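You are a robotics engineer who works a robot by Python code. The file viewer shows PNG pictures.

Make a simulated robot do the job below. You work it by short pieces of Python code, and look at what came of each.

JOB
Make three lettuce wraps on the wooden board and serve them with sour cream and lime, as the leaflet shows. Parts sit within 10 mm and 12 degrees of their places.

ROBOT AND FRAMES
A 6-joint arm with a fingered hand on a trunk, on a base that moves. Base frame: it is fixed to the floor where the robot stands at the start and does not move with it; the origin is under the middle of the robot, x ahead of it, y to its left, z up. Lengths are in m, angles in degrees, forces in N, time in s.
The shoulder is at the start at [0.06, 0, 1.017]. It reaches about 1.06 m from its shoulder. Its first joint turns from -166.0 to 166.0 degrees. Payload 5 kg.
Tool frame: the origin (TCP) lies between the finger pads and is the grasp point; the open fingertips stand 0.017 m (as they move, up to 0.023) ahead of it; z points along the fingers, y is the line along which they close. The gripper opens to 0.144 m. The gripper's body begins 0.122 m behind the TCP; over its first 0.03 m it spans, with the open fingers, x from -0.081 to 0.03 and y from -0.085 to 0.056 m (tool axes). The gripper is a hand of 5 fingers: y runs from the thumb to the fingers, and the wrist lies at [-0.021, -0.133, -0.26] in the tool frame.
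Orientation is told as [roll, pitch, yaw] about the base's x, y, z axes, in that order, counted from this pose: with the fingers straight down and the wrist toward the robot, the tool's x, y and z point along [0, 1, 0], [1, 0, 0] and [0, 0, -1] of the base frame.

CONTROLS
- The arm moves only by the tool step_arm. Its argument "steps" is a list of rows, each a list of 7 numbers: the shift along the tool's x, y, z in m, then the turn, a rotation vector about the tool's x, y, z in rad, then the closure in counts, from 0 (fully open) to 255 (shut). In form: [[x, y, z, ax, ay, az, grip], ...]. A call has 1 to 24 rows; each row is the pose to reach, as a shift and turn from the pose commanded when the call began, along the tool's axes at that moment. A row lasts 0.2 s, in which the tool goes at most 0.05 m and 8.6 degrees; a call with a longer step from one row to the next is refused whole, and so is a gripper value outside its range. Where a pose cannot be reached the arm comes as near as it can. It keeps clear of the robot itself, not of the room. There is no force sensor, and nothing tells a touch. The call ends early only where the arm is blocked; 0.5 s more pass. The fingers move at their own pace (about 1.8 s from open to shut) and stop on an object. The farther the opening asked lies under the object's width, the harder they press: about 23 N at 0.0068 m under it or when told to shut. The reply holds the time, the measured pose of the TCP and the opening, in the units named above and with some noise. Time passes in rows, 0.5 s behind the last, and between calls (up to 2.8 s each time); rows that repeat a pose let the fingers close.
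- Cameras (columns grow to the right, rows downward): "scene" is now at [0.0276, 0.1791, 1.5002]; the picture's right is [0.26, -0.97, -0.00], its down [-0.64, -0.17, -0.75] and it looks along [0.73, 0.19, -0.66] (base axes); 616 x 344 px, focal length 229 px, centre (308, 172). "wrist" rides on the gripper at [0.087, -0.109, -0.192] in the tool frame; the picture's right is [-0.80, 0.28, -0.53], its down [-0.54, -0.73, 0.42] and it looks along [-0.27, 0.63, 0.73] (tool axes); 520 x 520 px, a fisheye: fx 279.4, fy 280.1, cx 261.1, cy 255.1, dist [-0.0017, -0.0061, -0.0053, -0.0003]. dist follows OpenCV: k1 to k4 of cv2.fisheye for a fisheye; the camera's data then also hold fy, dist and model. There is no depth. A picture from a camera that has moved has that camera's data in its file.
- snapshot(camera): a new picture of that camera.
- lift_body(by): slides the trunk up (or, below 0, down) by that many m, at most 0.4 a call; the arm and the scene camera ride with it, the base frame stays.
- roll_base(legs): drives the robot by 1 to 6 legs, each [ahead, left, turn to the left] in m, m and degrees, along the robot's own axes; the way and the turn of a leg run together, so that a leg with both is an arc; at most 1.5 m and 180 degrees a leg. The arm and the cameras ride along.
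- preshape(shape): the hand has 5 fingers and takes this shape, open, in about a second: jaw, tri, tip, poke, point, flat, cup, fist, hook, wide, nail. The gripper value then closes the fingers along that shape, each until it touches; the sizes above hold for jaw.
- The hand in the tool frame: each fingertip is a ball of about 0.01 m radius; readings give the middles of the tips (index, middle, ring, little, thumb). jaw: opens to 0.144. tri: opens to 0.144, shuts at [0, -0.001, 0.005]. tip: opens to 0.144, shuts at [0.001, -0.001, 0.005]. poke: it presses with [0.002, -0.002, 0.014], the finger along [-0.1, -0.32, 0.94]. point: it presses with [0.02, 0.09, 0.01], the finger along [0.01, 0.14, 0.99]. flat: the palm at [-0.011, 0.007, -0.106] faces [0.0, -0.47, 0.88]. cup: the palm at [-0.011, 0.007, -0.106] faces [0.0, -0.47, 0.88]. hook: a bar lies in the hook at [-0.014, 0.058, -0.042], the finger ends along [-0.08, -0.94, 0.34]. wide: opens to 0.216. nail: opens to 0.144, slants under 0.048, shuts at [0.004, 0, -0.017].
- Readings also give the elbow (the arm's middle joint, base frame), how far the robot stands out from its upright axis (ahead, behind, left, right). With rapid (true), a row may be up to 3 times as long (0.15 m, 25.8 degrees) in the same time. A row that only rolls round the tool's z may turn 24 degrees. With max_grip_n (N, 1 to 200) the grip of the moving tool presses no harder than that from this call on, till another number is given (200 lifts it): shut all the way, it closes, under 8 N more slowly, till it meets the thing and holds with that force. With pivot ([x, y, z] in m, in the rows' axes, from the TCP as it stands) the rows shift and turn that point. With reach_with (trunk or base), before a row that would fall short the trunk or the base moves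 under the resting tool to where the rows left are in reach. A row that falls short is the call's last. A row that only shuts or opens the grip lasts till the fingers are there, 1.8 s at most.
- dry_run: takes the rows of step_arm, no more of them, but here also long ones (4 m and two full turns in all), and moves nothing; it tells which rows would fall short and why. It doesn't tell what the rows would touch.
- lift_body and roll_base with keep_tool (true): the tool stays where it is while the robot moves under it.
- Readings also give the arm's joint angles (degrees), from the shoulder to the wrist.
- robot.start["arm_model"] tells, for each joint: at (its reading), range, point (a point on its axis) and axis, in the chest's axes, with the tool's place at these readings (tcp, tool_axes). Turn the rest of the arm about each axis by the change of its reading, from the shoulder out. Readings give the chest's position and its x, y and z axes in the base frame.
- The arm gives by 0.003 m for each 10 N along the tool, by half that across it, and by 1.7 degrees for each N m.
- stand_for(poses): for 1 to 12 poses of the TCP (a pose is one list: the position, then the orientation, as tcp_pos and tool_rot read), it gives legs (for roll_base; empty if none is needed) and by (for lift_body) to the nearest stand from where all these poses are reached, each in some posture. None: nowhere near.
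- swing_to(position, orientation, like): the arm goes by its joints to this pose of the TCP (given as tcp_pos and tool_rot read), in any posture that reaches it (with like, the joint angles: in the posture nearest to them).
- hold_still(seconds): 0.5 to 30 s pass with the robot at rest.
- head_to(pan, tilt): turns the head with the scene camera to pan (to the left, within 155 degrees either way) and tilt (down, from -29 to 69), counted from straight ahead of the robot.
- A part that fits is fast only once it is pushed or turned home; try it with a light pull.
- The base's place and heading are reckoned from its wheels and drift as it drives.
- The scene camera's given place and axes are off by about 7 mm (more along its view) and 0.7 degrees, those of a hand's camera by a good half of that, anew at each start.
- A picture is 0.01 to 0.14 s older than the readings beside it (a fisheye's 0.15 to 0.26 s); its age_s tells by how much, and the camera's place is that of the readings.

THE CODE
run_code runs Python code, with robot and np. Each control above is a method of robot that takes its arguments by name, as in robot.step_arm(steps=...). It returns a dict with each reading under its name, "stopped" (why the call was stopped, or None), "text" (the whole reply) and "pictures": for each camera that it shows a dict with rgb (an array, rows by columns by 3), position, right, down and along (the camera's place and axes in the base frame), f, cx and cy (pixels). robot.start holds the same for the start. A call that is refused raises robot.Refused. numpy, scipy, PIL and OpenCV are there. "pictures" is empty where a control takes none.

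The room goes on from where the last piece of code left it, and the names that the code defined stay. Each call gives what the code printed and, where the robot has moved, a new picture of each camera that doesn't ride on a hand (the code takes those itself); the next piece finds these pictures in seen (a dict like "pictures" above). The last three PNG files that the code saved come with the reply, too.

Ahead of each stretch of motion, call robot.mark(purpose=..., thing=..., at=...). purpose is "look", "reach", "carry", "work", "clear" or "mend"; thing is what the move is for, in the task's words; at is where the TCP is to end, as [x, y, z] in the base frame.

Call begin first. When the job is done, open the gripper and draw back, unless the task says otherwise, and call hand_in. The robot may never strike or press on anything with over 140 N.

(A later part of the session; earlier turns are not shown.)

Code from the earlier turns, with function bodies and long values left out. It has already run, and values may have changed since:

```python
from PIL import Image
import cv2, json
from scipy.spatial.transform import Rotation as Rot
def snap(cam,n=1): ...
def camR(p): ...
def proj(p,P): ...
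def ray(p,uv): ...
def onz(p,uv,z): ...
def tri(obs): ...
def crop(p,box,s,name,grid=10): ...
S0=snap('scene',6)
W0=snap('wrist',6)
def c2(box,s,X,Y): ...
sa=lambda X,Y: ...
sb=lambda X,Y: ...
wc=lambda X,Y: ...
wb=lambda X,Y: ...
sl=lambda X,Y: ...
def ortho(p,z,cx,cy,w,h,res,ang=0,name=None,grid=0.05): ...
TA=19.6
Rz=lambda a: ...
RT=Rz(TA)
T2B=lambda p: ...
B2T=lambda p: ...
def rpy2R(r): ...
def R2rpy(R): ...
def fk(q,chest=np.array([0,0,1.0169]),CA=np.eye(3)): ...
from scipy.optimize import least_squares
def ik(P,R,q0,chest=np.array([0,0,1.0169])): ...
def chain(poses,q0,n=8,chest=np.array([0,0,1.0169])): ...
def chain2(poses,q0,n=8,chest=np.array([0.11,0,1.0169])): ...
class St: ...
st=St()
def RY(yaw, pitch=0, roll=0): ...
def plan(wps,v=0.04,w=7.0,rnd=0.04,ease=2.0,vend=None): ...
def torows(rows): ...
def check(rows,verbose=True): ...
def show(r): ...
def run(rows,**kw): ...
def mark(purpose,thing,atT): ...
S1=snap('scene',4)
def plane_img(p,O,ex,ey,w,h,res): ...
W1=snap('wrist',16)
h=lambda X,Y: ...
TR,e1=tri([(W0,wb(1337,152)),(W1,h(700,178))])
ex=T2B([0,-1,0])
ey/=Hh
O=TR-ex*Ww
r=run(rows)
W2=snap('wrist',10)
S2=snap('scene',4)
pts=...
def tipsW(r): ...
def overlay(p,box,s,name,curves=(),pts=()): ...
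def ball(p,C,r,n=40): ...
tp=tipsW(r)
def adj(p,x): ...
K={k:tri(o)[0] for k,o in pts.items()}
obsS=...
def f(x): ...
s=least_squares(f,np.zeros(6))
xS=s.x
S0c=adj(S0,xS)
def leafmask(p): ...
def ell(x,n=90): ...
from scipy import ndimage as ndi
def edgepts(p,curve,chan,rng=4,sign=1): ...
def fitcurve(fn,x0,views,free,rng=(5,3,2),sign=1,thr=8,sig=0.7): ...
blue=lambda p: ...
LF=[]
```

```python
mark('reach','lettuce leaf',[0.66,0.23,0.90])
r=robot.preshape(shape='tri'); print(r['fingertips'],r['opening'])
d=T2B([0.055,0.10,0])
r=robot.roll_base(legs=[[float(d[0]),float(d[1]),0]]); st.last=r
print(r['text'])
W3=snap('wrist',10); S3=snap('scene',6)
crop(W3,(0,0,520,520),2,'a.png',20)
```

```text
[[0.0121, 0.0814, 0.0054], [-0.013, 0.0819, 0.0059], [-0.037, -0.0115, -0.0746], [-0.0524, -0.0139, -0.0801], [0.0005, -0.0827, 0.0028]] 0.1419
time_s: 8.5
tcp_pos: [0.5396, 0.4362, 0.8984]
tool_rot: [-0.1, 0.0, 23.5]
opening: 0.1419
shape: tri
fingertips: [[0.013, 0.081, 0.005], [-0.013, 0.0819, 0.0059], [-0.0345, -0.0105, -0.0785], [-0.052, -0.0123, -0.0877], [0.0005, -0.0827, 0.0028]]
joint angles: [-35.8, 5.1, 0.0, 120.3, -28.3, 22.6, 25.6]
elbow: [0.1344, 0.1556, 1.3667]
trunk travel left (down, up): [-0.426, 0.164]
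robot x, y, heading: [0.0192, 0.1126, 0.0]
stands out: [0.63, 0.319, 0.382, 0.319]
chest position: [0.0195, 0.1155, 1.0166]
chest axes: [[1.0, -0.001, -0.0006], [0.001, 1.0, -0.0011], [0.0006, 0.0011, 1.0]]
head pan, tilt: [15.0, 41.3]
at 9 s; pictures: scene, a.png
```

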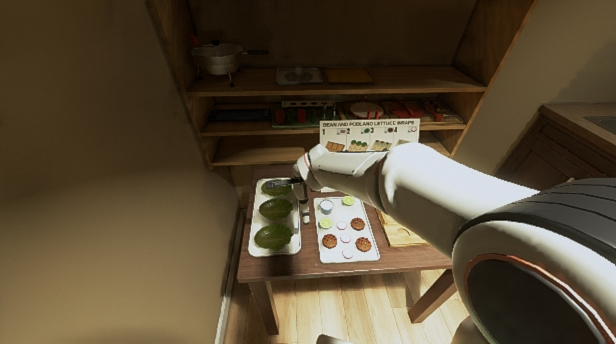

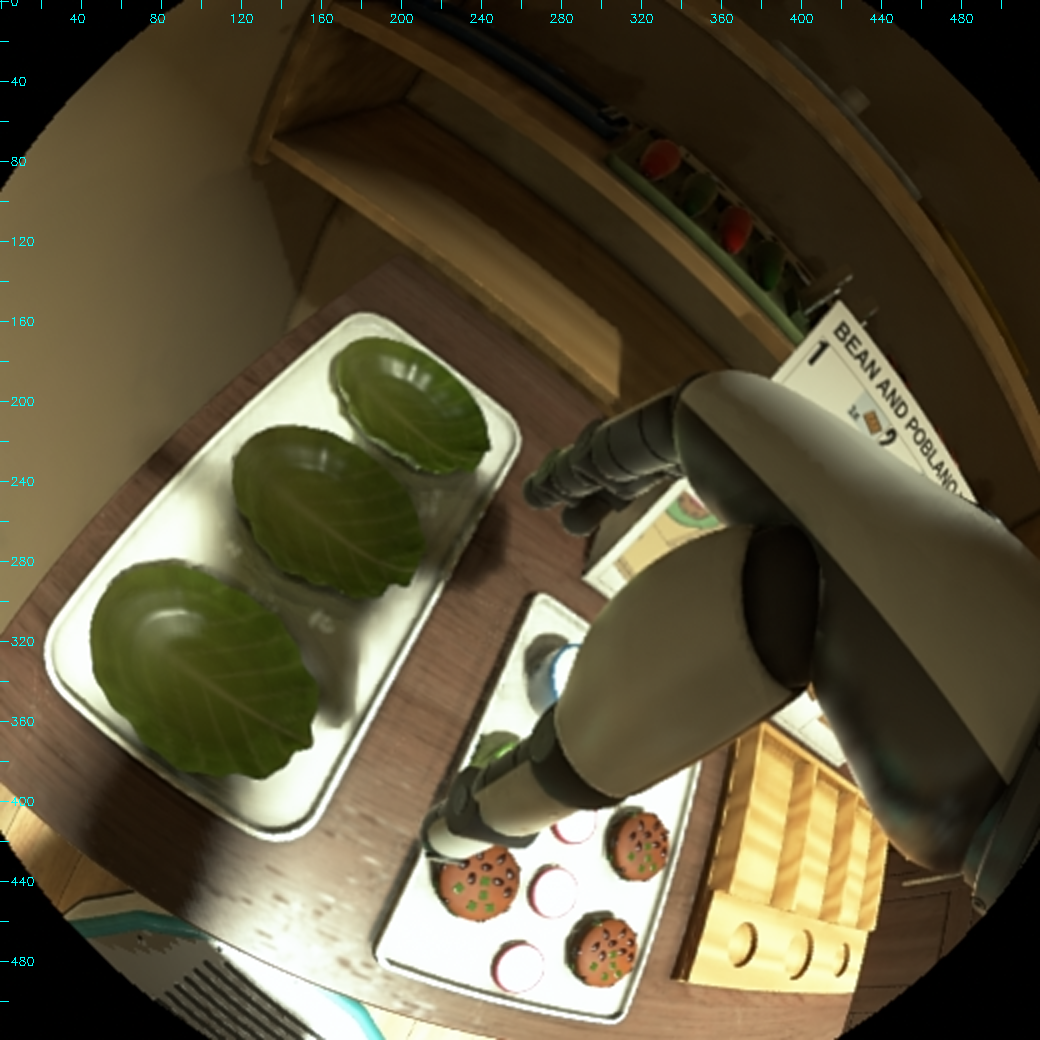

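```python
print(S0['position'],S1['position'],S2['position'],S3['position'],W3['position']-W2['position'])
print(np.degrees(Rot.from_matrix(camR(S3)@camR(S2).T).as_rotvec()),np.degrees(Rot.from_matrix(camR(W3)@camR(W2).T).as_rotvec()))
st.P=st.P+np.r_[(S3['position']-S2['position'])[:2],0]; show(r)
for k,uv in {'bFL':h(686,979),'bFR':h(853,993),'lBL':h(583,578),'hL':h(742,944),'hC':h(800,953),'hR':h(842,960),'lTL':h(838,301)}.items():
    print(k,(proj(W3,K[k])-uv).round(1))
S3c=adj(S3,xS)
for i,x0 in enumerate(LF):
    x,m,n=fitcurve(ell,x0,[(W2,blue(W2)),(W3,blue(W3)),(S0c,blue(S0c))],[0,1,2,3,4,5]);print(x.round(4),m,n);LF[i]=x
overlay(W3,(20,150,270,420),4,'a.png',[ell(x) for x in LF])
_=ortho(W3,0.796,0.70,0.33,0.24,0.42,0.0004,TA,'b.png',0.02)
_=ortho(W2,0.796,0.70,0.33,0.24,0.42,0.0004,TA,'c.png',0.02)
```

```text
[0.0276 0.1791 1.5002] [0.0287 0.1796 1.5001] [0.028  0.1809 1.5   ] [0.0464 0.2942 1.5   ] [0.0198 0.1127 0.002 ]
[-0.00089437  0.00256782 -0.05675811] [0.1458719  0.12495484 0.03034894]
t 8.5 stopped None tcpT [0.6547 0.2299 0.8984] err mm [-0.7 -0.6 -1.6] rot err [-0.1  -0.01 -0.1 ] open 0.1419 q [-35.8, 5.1, 0.0, 120.3, -28.3, 22.6, 25.6] chest z 1.0166
bFL [-0.2  1.5]
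bFR [-0.3 -0.3]
lBL [-0.3  0.8]
hL [-1.   0.9]
hC [-1.4  1.3]
hR [-1.   0.3]
lTL [-0.2 -0.6]
[ 5.86400e-01  3.34600e-01  7.92700e-01  6.67000e-02  4.93000e-02
 -8.97698e+01] 0.46923103225068874 251
[ 7.11100e-01  3.29700e-01  7.93500e-01  6.63000e-02  5.02000e-02
 -9.23938e+01] 0.41754247566136227 253
[ 8.23800e-01  3.30200e-01  7.91200e-01  6.72000e-02  5.37000e-02
 -9.37386e+01] 0.5000464143455742 260
at 9 s; pictures: a.png, b.png, c.png
```

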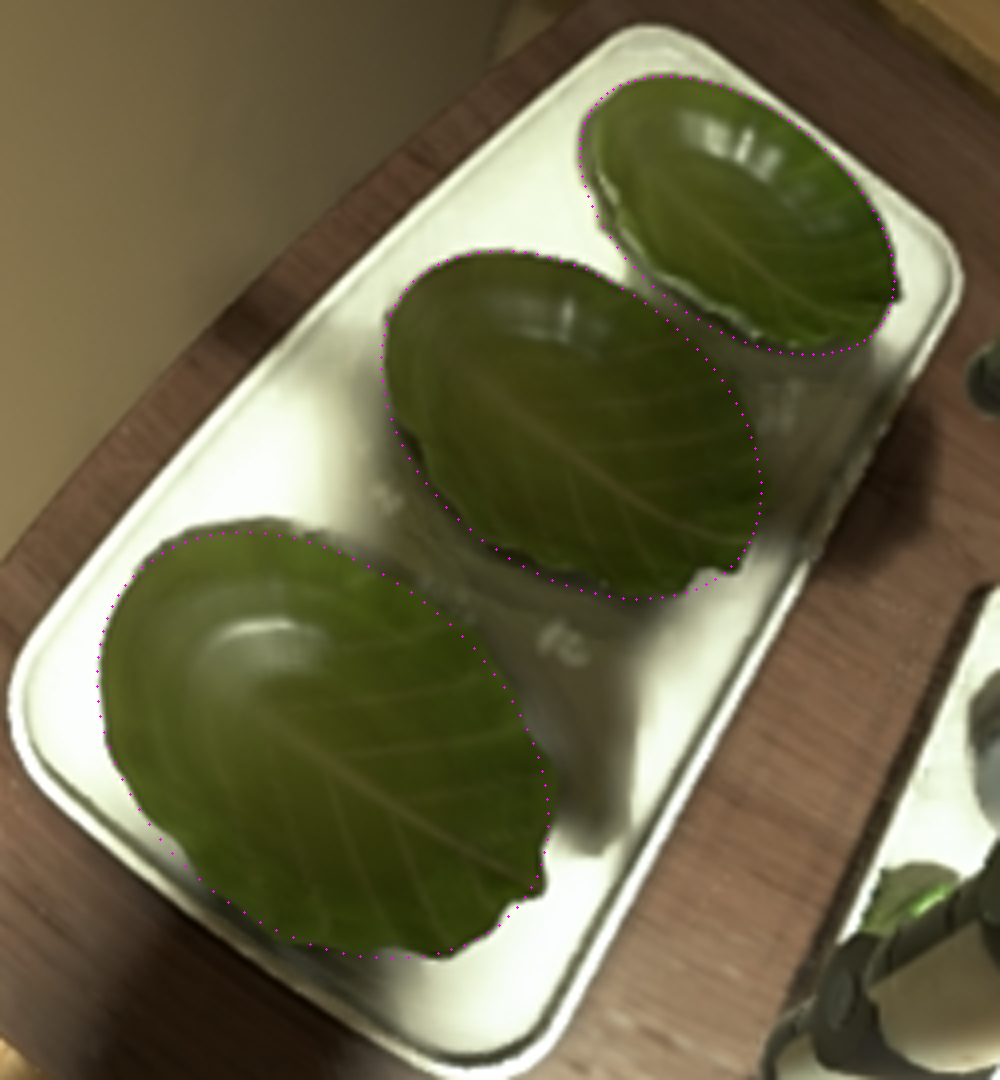

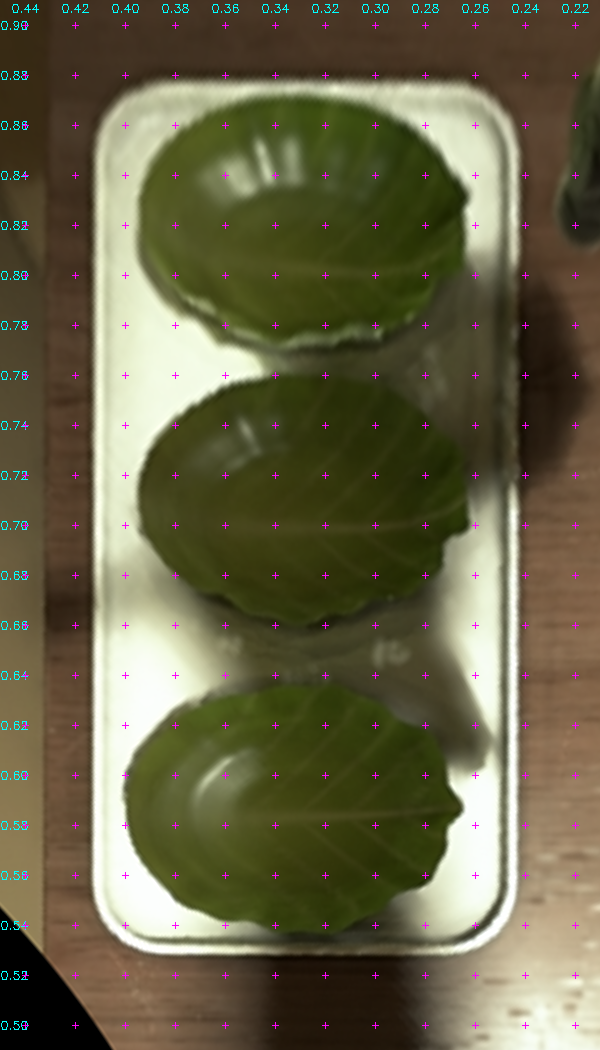

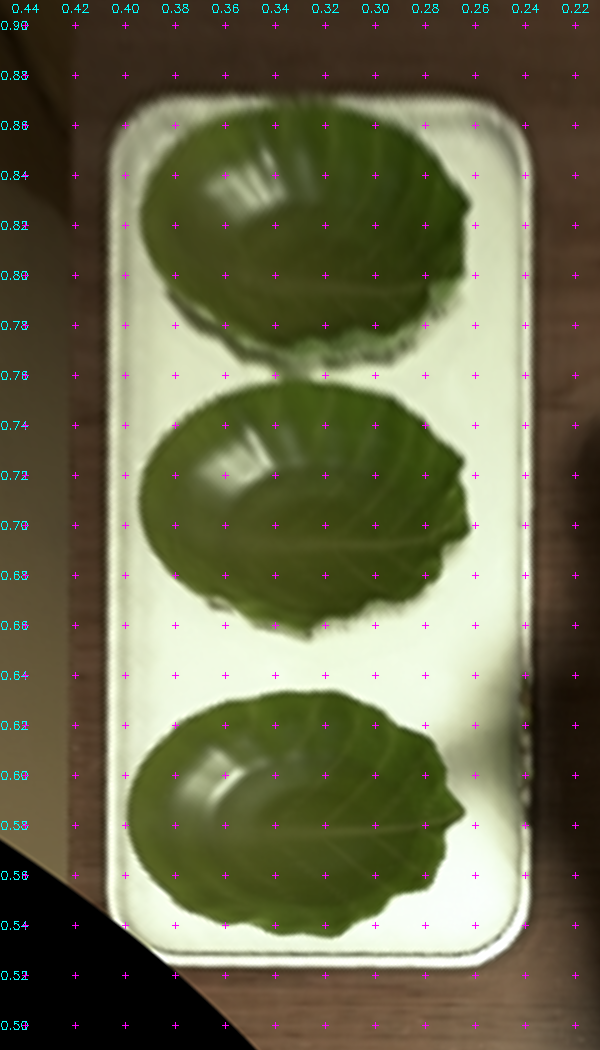

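```python
H1=[0.586,0.334,0.845]
mark('reach','lettuce leaf 1',H1)
rows=plan([(H1,RY(-70),0)]); check(rows)
r=run(rows)
W4=snap('wrist',10); S4=snap('scene',4)
crop(W4,(0,0,520,520),2,'a.png',20)
print(r['fingertips'])
```

```text
13 rows; max err 0.0000 max dq [ 3.  3.  0.  3. 10.  7. 14.] min|q6| 23 end [-62.  27.   0.  99. -61.  87. 103.]
t 11.6 stopped None tcpT [0.5863 0.3329 0.8434] err mm [ 0.3 -1.1 -1.6] rot err [ 0.07 -0.19 -0.3 ] open 0.1419 q [-61.9, 26.9, 0.0, 99.1, -61.0, 87.3, 103.5] chest z 1.0175
[[0.013, 0.081, 0.005], [-0.0122, 0.0825, 0.0058], [-0.0345, -0.0105, -0.0785], [-0.052, -0.0123, -0.0877], [0.0005, -0.0827, 0.0028]]
at 12 s; pictures: scene, a.png
```

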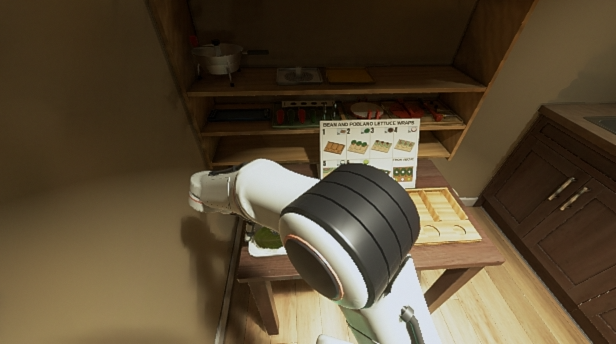

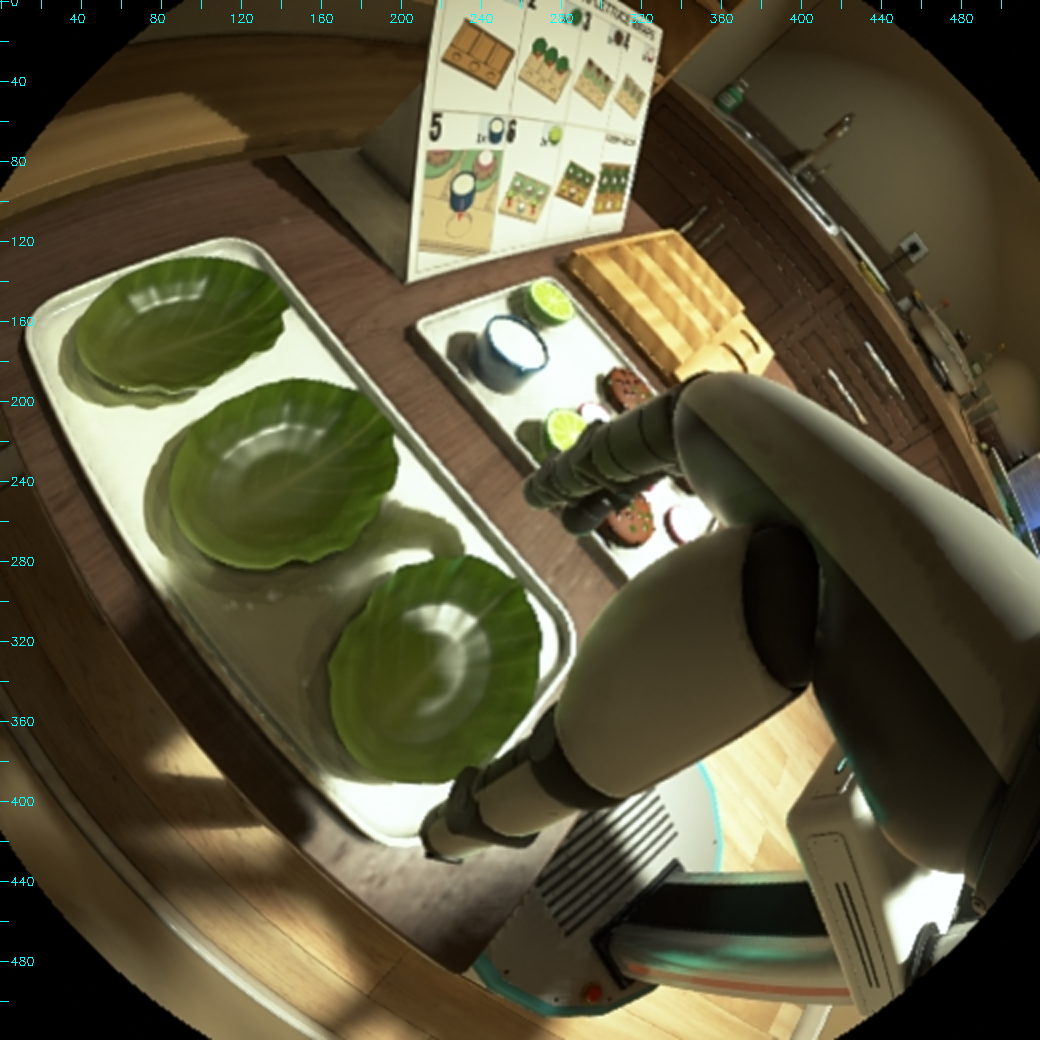

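```python
crop(W4,(190,100,400,290),6,'a.png',10)
_=ortho(W4,0.794,0.70,0.33,0.24,0.42,0.0004,TA,'b.png',0.02)
for k in ['lBL','lime','bBL','bFR','hC','hR']:print(k,proj(W4,K[k]).round(1))
for i,x0 in enumerate(LF):
    x0=x0.copy();x0[2]=0.794
    x,m,n=fitcurve(ell,x0,[(W4,blue(W4))],[0,1,3,4,5],rng=(8,4,2),thr=3);print(x.round(4),m,n)
```

```text
lBL [207.8 140.1]
lime [278.  148.7]
bBL [287.1 124.3]
bFR [388.2 173.8]
hC [368.7 178. ]
hR [376.2 168.2]
[ 5.90300e-01  3.43900e-01  7.94000e-01  6.66000e-02  4.97000e-02
 -8.99355e+01] 0.49684329031862695 88
[ 7.14900e-01  3.36500e-01  7.94000e-01  6.52000e-02  4.91000e-02
 -9.24447e+01] 0.39193778861409234 89
[ 8.27300e-01  3.34400e-01  7.94000e-01  7.02000e-02  4.80000e-02
 -9.60064e+01] 0.7595283893657341 89
at 12 s; pictures: a.png, b.png
```

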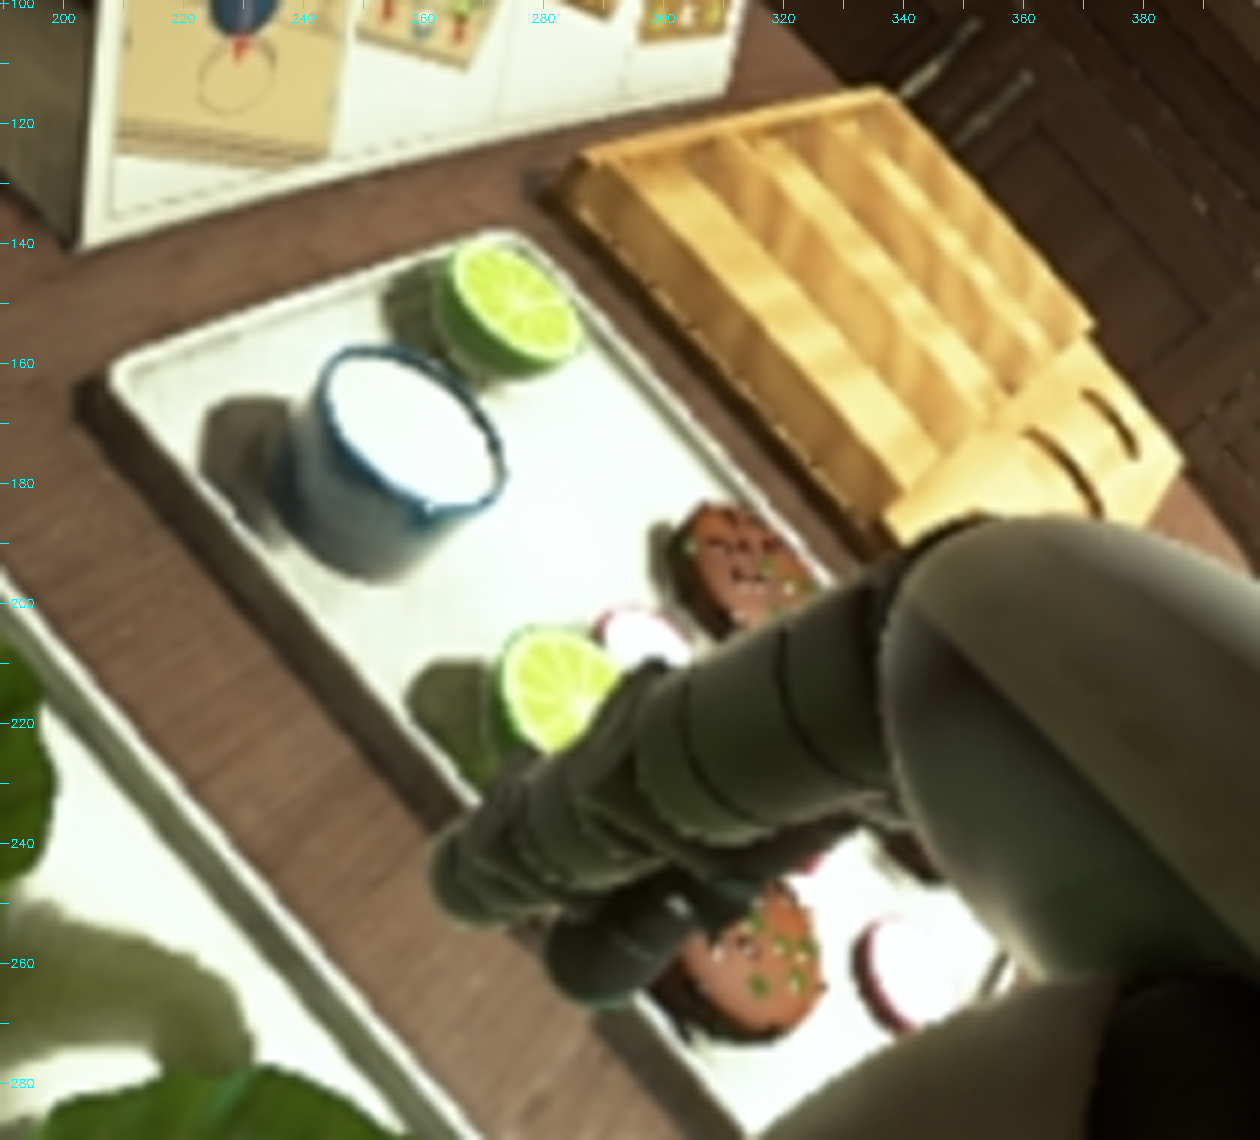

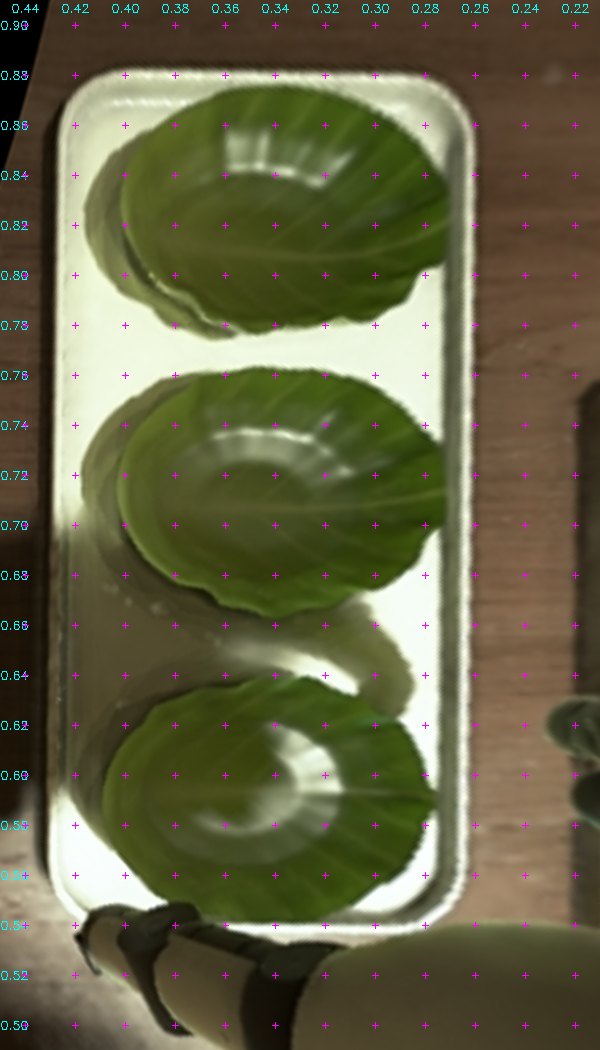

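```python
V={'W0':W0,'W1':W1,'W2':W2,'W3':W3,'W4':W4,'S0':S0,'S3':S3,'S4':S4}
OBS={}  # name -> {view: uv}
def add(k,v,uv): OBS.setdefault(k,{})[v]=np.array(uv,float)
for k,o in pts.items():
    for p,uv in o:
        add(k,[n for n,q in V.items() if q is p][0],uv)
for k,uv in obsS.items(): add(k,'S0',uv)
add('lTR','W0',wb(1337,152));add('lTR','W1',h(700,178));add('lTL','W2',h(749,188))
for k,uv in {'bFL':h(686,979),'bFR':h(853,993),'lBL':h(583,578),'lTL':h(838,301)}.items(): add(k,'W3',uv)
w4=lambda X,Y:c2((190,100),6,X,Y)
for k,uv in {'lBL':w4(78,250),'bFR':w4(1186,463),'bBL':w4(577,158),'lime':w4(516,303)}.items(): add(k,'W4',uv)
# leaflet patches, matched in the rectified leaflet
res=0.0005
gray=lambda a:cv2.cvtColor(a,cv2.COLOR_RGB2GRAY).astype(np.float32)
ref=gray(plane_img(W1,O,ex,ey,0.42,0.297,res))
def leafletobs(vn,p,thr=0.85,sr=30):
    im=gray(plane_img(p,O,ex,ey,0.42,0.297,res));n=0
    for i,(u,v) in enumerate([(.06,.115),(.16,.11),(.26,.11),(.36,.11),(.06,.235),(.16,.235),(.26,.228),(.36,.235),(.035,.18),(.125,.18),(.19,.172),(.29,.048),(.385,.048),(.22,.048),(.32,.048)]):
        X,Y=int(u/res),int(v/res);hw=36 if i>7 else 70;hh=36 if i>7 else 60
        if X-hw-sr<0 or Y-hh-sr<0 or X+hw+sr>im.shape[1] or Y+hh+sr>im.shape[0]: continue
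        m=cv2.matchTemplate(im[Y-hh-sr:Y+hh+sr,X-hw-sr:X+hw+sr],ref[Y-hh:Y+hh,X-hw:X+hw],cv2.TM_CCOEFF_NORMED)
        _,mx,_,loc=cv2.minMaxLoc(m)
        if mx>thr and 0<loc[0]<2*sr and 0<loc[1]<2*sr:
            add('L%d'%i,vn,proj(p,O+ex*(X+loc[0]-sr)*res+ey*(Y+loc[1]-sr)*res));n+=1
    return n
for vn,p in V.items(): print(vn,leafletobs(vn,adj(p,xS) if vn[0]=='S' else p),end='; ')
def circ(x,n=48):
    t=np.linspace(0,2*np.pi,n,endpoint=False)
    return np.stack([x[0]+x[3]*np.cos(t),x[1]+x[3]*np.sin(t),np.full(n,x[2])],-1)@RT.T
green=lambda p:p['rgb'][...,1].astype(float)
for i,x0 in enumerate(LF):
    for vn in ['W2','W3','W4','S0']:
        p=adj(V[vn],xS) if vn[0]=='S' else V[vn]
        x=x0.copy();x[2:5]=[0.794,0.066,0.049]
        if vn=='W4':x[:2]+=[.004,.008]
        x,m,n=fitcurve(ell,x,[(p,blue(p))],[0,1,5],rng=(4,2.5,2),thr=3);add('leaf%d'%i,vn,proj(p,T2B(x[:3])))
_=ortho(W2,0.78,0.62,0.08,0.24,0.32,0.0003,TA,'a.png',0.02)
_=ortho(W3,0.78,0.62,0.08,0.24,0.32,0.0003,TA,'b.png',0.02)
_=ortho(W4,0.78,0.62,0.08,0.24,0.32,0.0003,TA,'c.png',0.02)
RCM=np.array([[-0.7960,0.2838,-0.5346],[-0.5426,-0.7260,0.4225],[-0.2682,0.6263,0.7319]]).T  # camera axes in the tool frame
def cal(vn,x,views,p=None):
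    """x: wrist mount (6, camera axes), scene mount (6), odometry before the roll (3), then 6 per view"""
    p=V[vn] if p is None else p
    m=x[:6] if p.get('model')=='fisheye' else x[6:12]
    R=camR(p);pos=p['position']+R@m[:3];R=R@Rot.from_rotvec(m[3:]).as_matrix()
    if vn in views:
        e=x[15+6*views.index(vn):][:6];pos=pos+e[:3];R=Rot.from_rotvec(e[3:]).as_matrix()@R
    if vn in ('W0','W1','W2','S0','S1','S2'):
        Ro=Rot.from_rotvec([0,0,x[14]]).as_matrix();pos=Ro@pos+[x[12],x[13],0];R=Ro@R
    q=dict(p);q['position']=pos;q['right'],q['down'],q['along']=R.T
    return q
def BA(extra=None,verbose=True):
    views=list(V);names=[k for k in OBS if len(OBS[k])>=2]
    n0=15+6*len(views)
    x0=np.zeros(n0)
    if hasattr(st,'x'): x0[:len(st.x)]=st.x
    X0=np.array([tri([(cal(v,x0,views),uv) for v,uv in OBS[k].items()])[0] for k in names])
    byv={v:([i for i,k in enumerate(names) if v in OBS[k]],np.array([OBS[k][v] for k in names if v in OBS[k]])) for v in views}
    sg=np.array([0.25 if k[0]=='L' else (0.8 if k.startswith('leaf') else 0.5) for k in names])
    pri=np.r_[[.004]*3,[.007]*3,[.007]*3,[.012]*3,.003,.003,.004,np.tile([.0006]*3+[.0012]*3,len(views))]
    def f(z):
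        X=z[n0:].reshape(-1,3);o=[z[:n0]/pri]
        for v in views:
            i,uv=byv[v]
            if len(i): o.append(((proj(cal(v,z,views),X[i])-uv)/sg[i][:,None]).ravel())
        if extra: o.append(extra(z))
        return np.concatenate(o)
    s=least_squares(f,np.r_[x0,X0.ravel()],loss='soft_l1',f_scale=2,x_scale=0.003)
    st.x=s.x[:n0];st.views=views;st.X={k:B2T(X) for k,X in zip(names,s.x[n0:].reshape(-1,3))}
    C=np.linalg.inv(s.jac.T@s.jac);Ct=RCM@C[:3,:3]@RCM.T
    if verbose:
        print('rms',np.sqrt(np.mean(s.fun**2)).round(2),'mount shift tool mm',(RCM@s.x[:3]*1000).round(1),'+-',(np.sqrt(np.diag(Ct))*1000).round(1),'rot',np.degrees(s.x[3:6]).round(2),'odo',s.x[12:15].round(4))
    return s
s=BA()
for k,v in st.X.items():
    if k[0]!='L':print(k,v.round(4))
```

```text
W0 14; W1 15; W2 3; W3 0; W4 15; S0 15; S3 4; S4 10; rms 0.4 mount shift tool mm [ 2.2  2.6 -1. ] +- [1.  1.1 3.7] rot [0.34 0.23 0.07] odo [-0.0002  0.0023 -0.0045]
bFL [ 0.5384 -0.0679  0.7835]
bFR [ 0.5354 -0.4017  0.7852]
tabFR [ 0.461  -0.4445  0.768 ]
lBL [0.8158 0.1413 0.7692]
lime [0.7402 0.0384 0.7928]
hL [ 0.5787 -0.1285  0.7834]
hC [ 0.5778 -0.234   0.7842]
hR [ 0.5776 -0.3406  0.7843]
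bBL [ 0.7851 -0.0686  0.7911]
lTR [ 0.9601 -0.2792  1.0327]
lTL [0.9671 0.1396 1.0315]
leaf0 [0.5932 0.3378 0.792 ]
leaf1 [0.7197 0.3321 0.794 ]
leaf2 [0.8322 0.331  0.7953]
at 12 s; pictures: a.png, b.png, c.png
```

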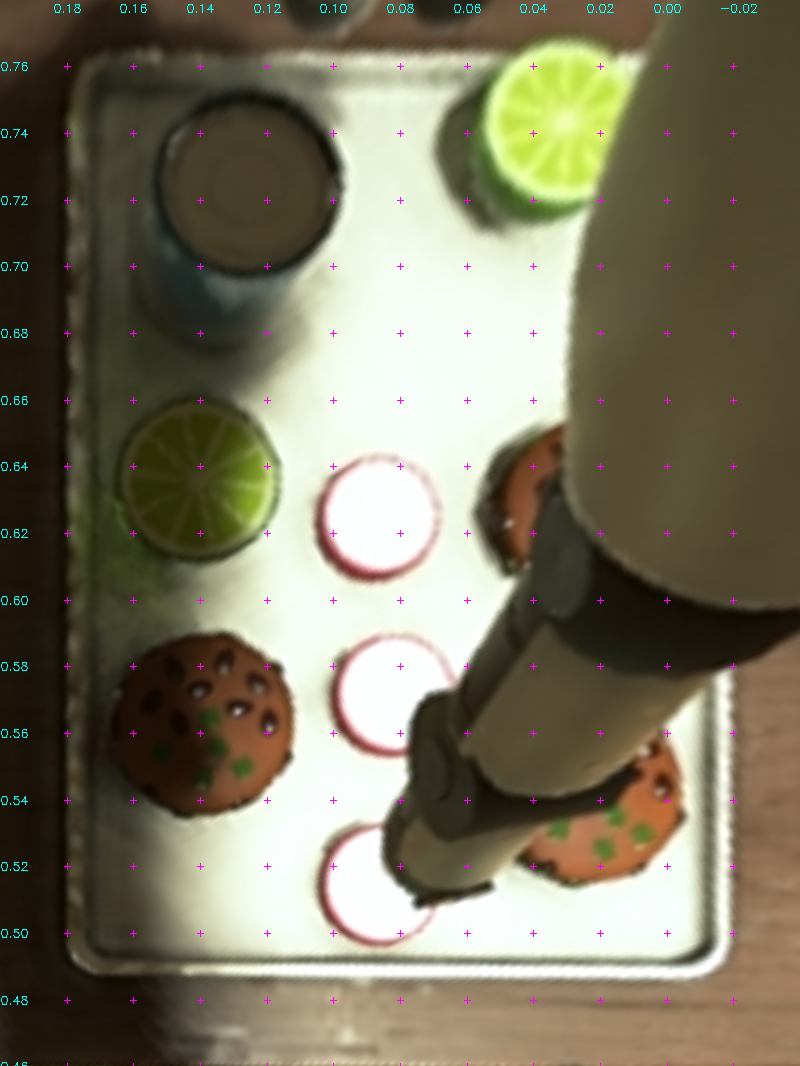

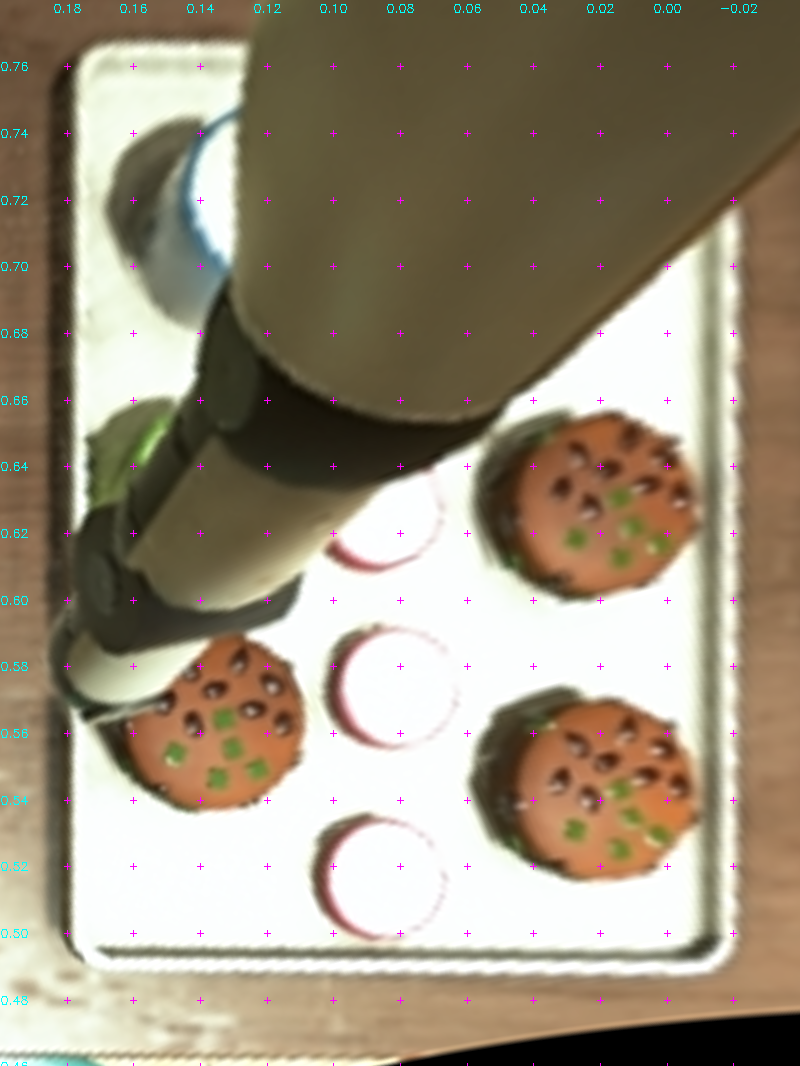

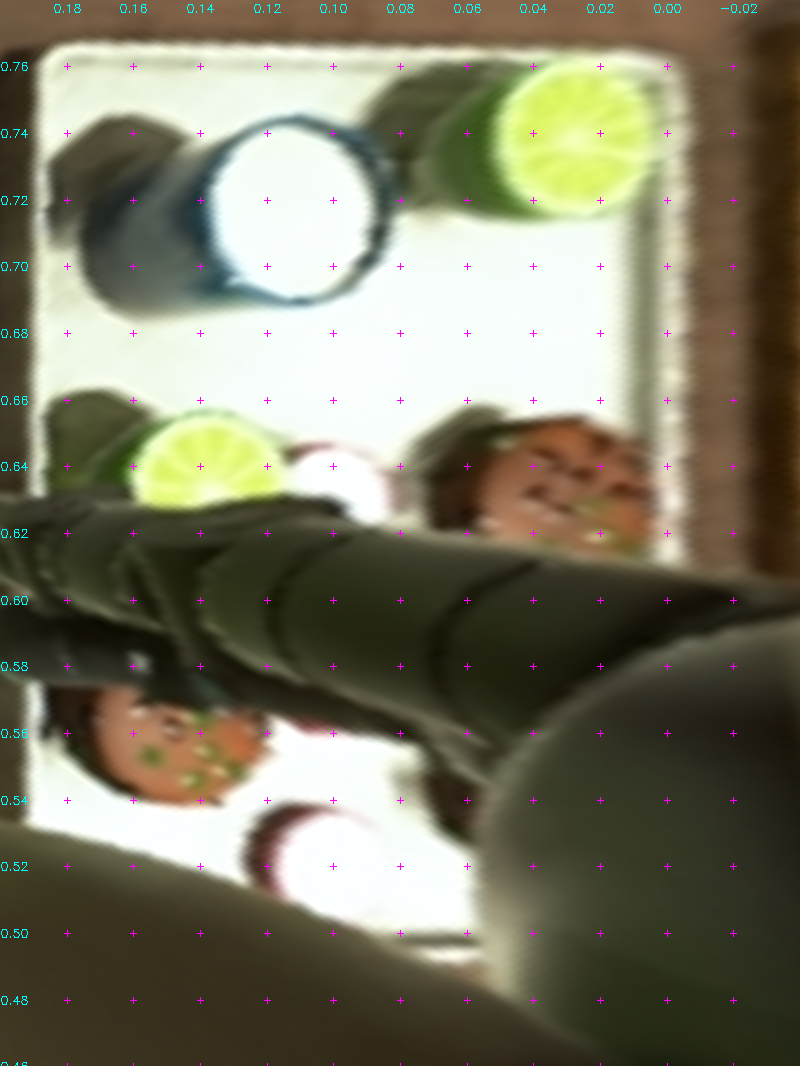

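```python
def o2uv(p,X,Y,z=0.78,cx=0.62,cy=0.08,w=0.24,h=0.32,res=0.0003):
    W=int(w/res);H=int(h/res); return proj(p,T2B([cx+(H/2-Y)*res,cy+(W/2-X)*res,z]))
for k,d in {'gA1':{'W2':(161,752),'W3':(175,753),'W4':(152,755)},'gA2':{'W2':(243,767),'W3':(257,769),'W4':(234,770)},'gA3':{'W2':(204,777),'W3':(218,778),'W4':(196,779)},
 'gC1':{'W2':(559,829),'W3':(575,830)},'gC2':{'W2':(604,848),'W3':(620,849)},'gC3':{'W2':(644,834),'W3':(658,836)},'cup':{'W2':(249,182),'W4':(296,210)},'lime1':{'W2':(198,480),'W4':(208,490)},
 'rad1':{'W2':(383,884),'W3':(387,878)},'rad2':{'W2':(396,693),'W3':(400,686)}}.items():
    for vn,(X,Y) in d.items(): add(k,vn,o2uv(V[vn],X,Y))
add('cup','S0',sb(858,321));add('lime1','S0',sb(835,473))
s=BA()
for k,v in st.X.items():
    if k[0]!='L':print(k,v.round(4))
C=lambda vn:cal(vn,st.x,st.views)
CN=lambda p:cal('new',st.x,st.views,p)
st.gamma=0.6
tp=tipsW(r)[[0,1,4]];p=CN(W4)
overlay(p,(250,215,320,280),12,'a.png',[ball(p,c,.01) for c in tp],tp)
overlay(p,(195,370,280,445),12,'b.png',[ball(p,c,.01) for c in tp],tp)
```

```text
rms 0.4 mount shift tool mm [ 2.1  2.7 -1.1] +- [0.9 1.1 3.7] rot [0.37 0.25 0.05] odo [ 0.0004  0.0011 -0.0037]
bFL [ 0.539  -0.0689  0.7833]
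bFR [ 0.5363 -0.4028  0.7853]
tabFR [ 0.462  -0.4457  0.7682]
lBL [0.8163 0.1408 0.7692]
lime [0.7406 0.0375 0.7929]
hL [ 0.5794 -0.1296  0.7836]
hC [ 0.5786 -0.2351  0.7844]
hR [ 0.5786 -0.3417  0.7844]
bBL [ 0.7856 -0.0694  0.7913]
lTR [ 0.9608 -0.2798  1.0331]
lTL [0.9687 0.139  1.0315]
leaf0 [0.5933 0.3373 0.7919]
leaf1 [0.7199 0.3317 0.7939]
leaf2 [0.8325 0.3306 0.7952]
gA1 [0.5588 0.1537 0.788 ]
gA2 [0.5543 0.1297 0.7883]
gA3 [0.5515 0.1411 0.7882]
gC1 [0.5359 0.038  0.79  ]
gC2 [0.5303 0.0248 0.7898]
gC3 [0.5343 0.0127 0.789 ]
cup [0.7157 0.1313 0.8027]
lime1 [0.637  0.1438 0.7929]
rad1 [0.5211 0.0851 0.7792]
rad2 [0.5791 0.0807 0.7788]
at 12 s; pictures: a.png, b.png
```

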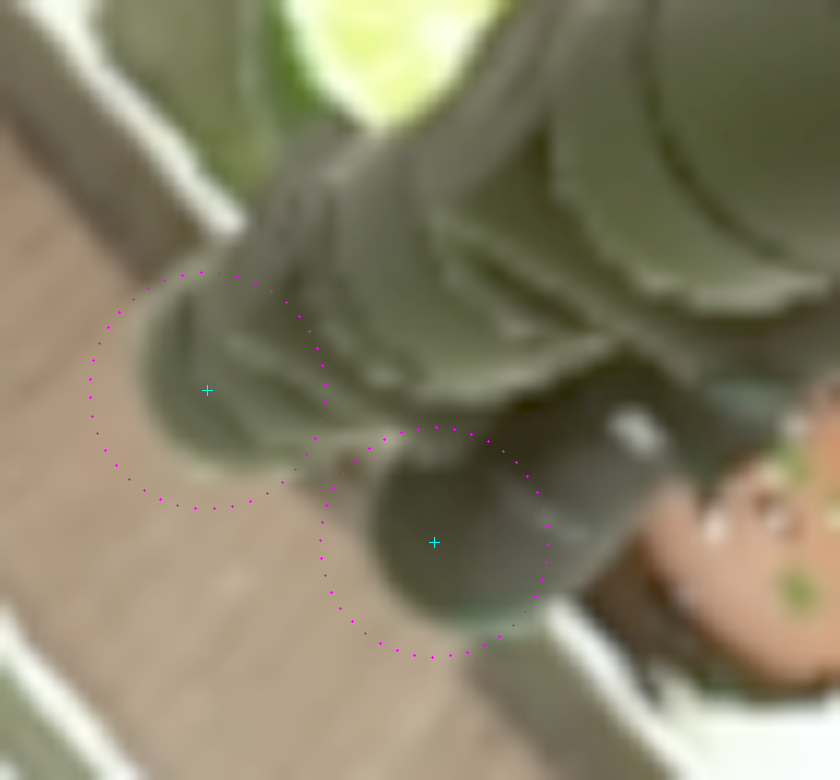

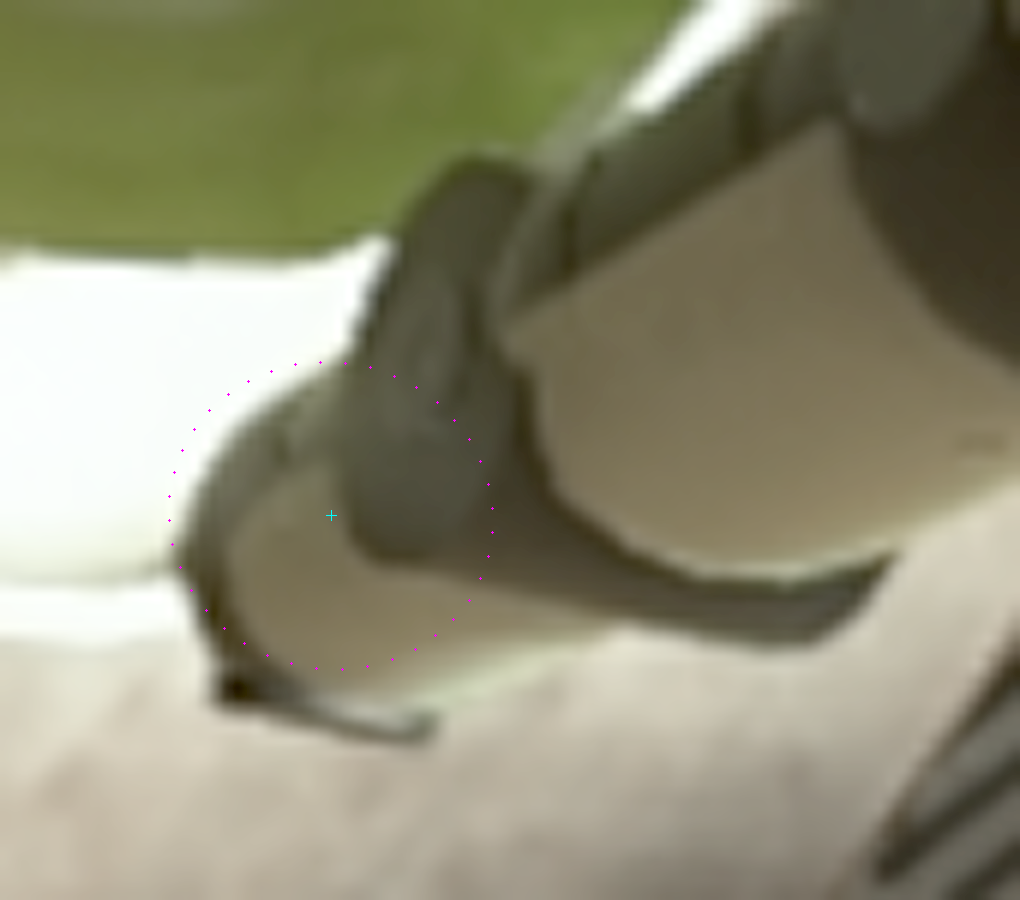

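```python
st.gamma=1
for i in range(3):
    x=np.r_[st.X['leaf%d'%i],0.066,0.049,LF[i][5]]
    x,m,n=fitcurve(ell,x,[(C(v),blue(V[v])) for v in ['W2','W4','S0']],[0,1,2,3,4,5],rng=(3,2,2),thr=3);print(x.round(4),m,n);LF[i]=x
G=[LF[0][0],LF[0][1]+0.0005,0.7955]
mark('reach','lettuce leaf 1',G)
rows=plan([([G[0],G[1],0.822],RY(-70),0,0.02),(G,RY(-70),0,0.012)],ease=1.5); check(rows)
r=run(rows)
W5=snap('wrist',4); p=CN(W5); tp=tipsW(r)[[0,1,4]]
overlay(p,(120,180,360,460),4,'a.png',[ball(p,c,.01) for c in tp]+[ell(LF[0])],tp)
print([B2T(t).round(4) for t in tp])
```

```text
[ 5.93500e-01  3.36800e-01  7.92000e-01  6.77000e-02  5.02000e-02
 -8.93992e+01] 0.4968526735041008 270
[ 7.19300e-01  3.31100e-01  7.94600e-01  6.62000e-02  4.98000e-02
 -9.13956e+01] 0.3048251394646866 269
[ 8.32700e-01  3.30000e-01  7.94800e-01  6.67000e-02  5.00000e-02
 -9.59206e+01] 0.3237384555664131 270
5 rows; max err 0.0000 max dq [0. 2. 0. 1. 0. 2. 1.] min|q6| 82 end [-61.  33.   0.  98. -60.  82. 108.]
t 13.0 stopped None tcpT [0.5925 0.3369 0.7945] err mm [-1.  -0.4 -1. ] rot err [-0.19 -0.07 -0.2 ] open 0.1419 q [-61.7, 32.5, 0.0, 98.5, -60.3, 82.2, 108.3] chest z 1.0175
[array([0.6322, 0.265 , 0.7898]), array([0.609 , 0.2551, 0.789 ]), array([0.565 , 0.4148, 0.7914])]
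at 13 s; pictures: scene, a.png
```

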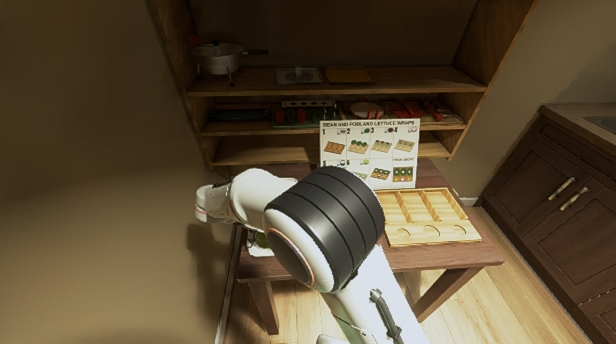

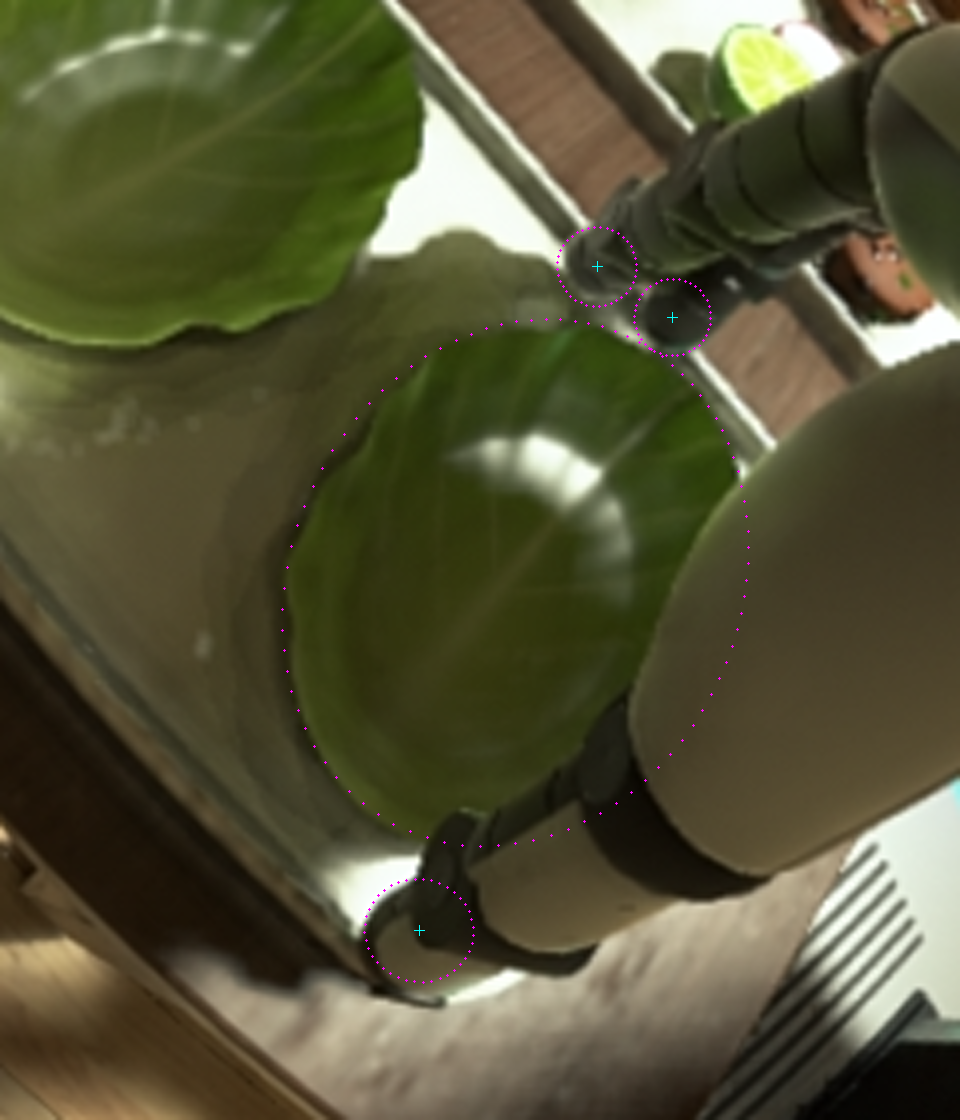

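```python
def grip(g,**kw):
    r=robot.step_arm(steps=[[0,0,0,0,0,0,int(g)]],**kw); st.g=g; st.last=r; show(r); print('tips',r['fingertips'][0],r['fingertips'][1],r['fingertips'][4]); 
    ex_=[l for l in r['text'].split('\n') if l.split(':')[0] not in r]
    if ex_: print(ex_)
    return r
r=grip(255,max_grip_n=3)
def look(box=(120,180,360,460),s=4,curves=(),name='a.png',n=4):
    w=snap('wrist',n);p=CN(w);tp=tipsW(st.last)[[0,1,4]]
    overlay(p,box,s,name,[ball(p,c,.01,24) for c in tp]+list(curves),tp);return w
W6=look(curves=[ell(LF[0])])
```

```text
t 14.3 stopped None tcpT [0.5927 0.3369 0.7948] err mm [-0.9 -0.4 -0.7] rot err [-0.19 -0.07 -0.2 ] open 0.1179 q [-61.7, 32.4, 0.0, 98.5, -60.2, 82.2, 108.3] chest z 1.0175
tips [0.0131, 0.0665, 0.0055] [-0.0132, 0.07, 0.0047] [-0.0007, -0.0718, 0.0036]
at 14 s; pictures: scene, a.png
```

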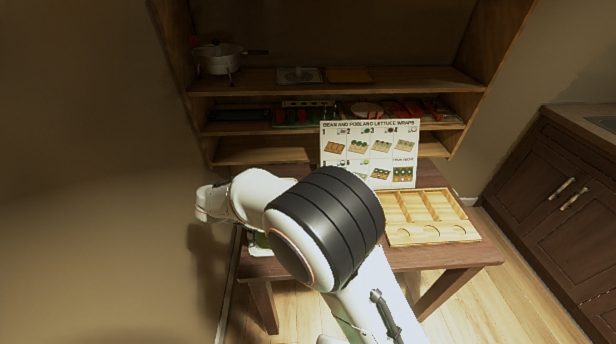

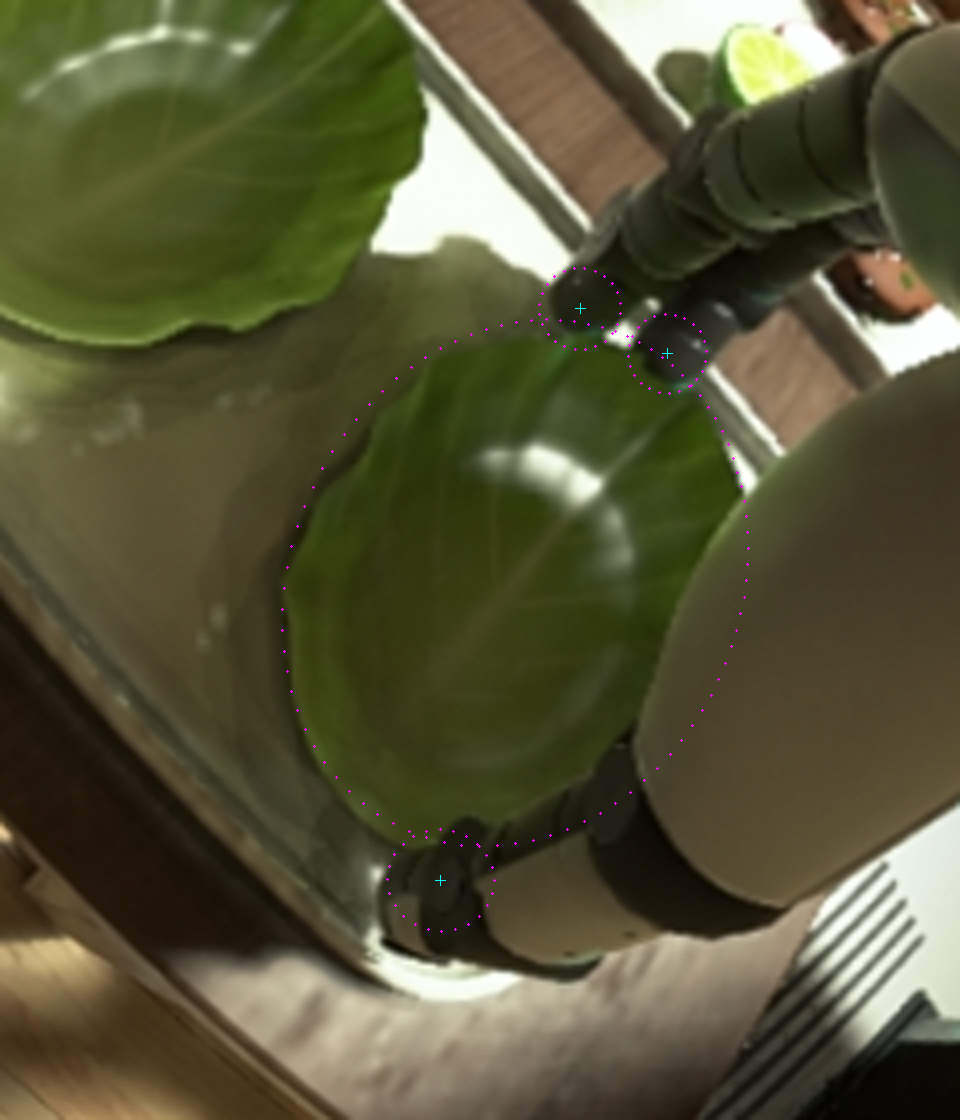

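```python
L=[G[0]+0.005,G[1]-0.01,0.865]
mark('carry','lettuce leaf 1',[0.70,-0.342,0.80])
rows=plan([([G[0],G[1],0.815],RY(-70),255,0.012),(L,RY(-68),255,0.025)],ease=1.5); check(rows)
r=run(rows); print(r['fingertips'])
def held(x,Pa,Ra,Pb,Rb,n=90):
    return (ell(x,n)-Pa)@Ra@Rb.T+Pb
Pg,Rg=T2B(G),RY(-70)
W7=look(curves=[held(LF[0],Pg,Rg,st.P,st.R)])
```

```text
6 rows; max err 0.0000 max dq [0. 2. 0. 0. 1. 1. 2.] min|q6| 82 end [-60.  26.   0.  98. -62.  88.  99.]
t 16.2 stopped None tcpT [0.5978 0.3278 0.865 ] err mm [-0.7  0.5  0. ] rot err [ 0.04 -0.09 -0.3 ] open 0.118 q [-60.6, 25.5, 0.0, 98.1, -62.0, 87.9, 99.5] chest z 1.0175
[[0.0131, 0.0665, 0.0055], [-0.0132, 0.07, 0.0047], [-0.035, -0.0094, -0.0844], [-0.0503, -0.0096, -0.0948], [-0.0002, -0.071, 0.0041]]
at 16 s; pictures: scene, a.png
```

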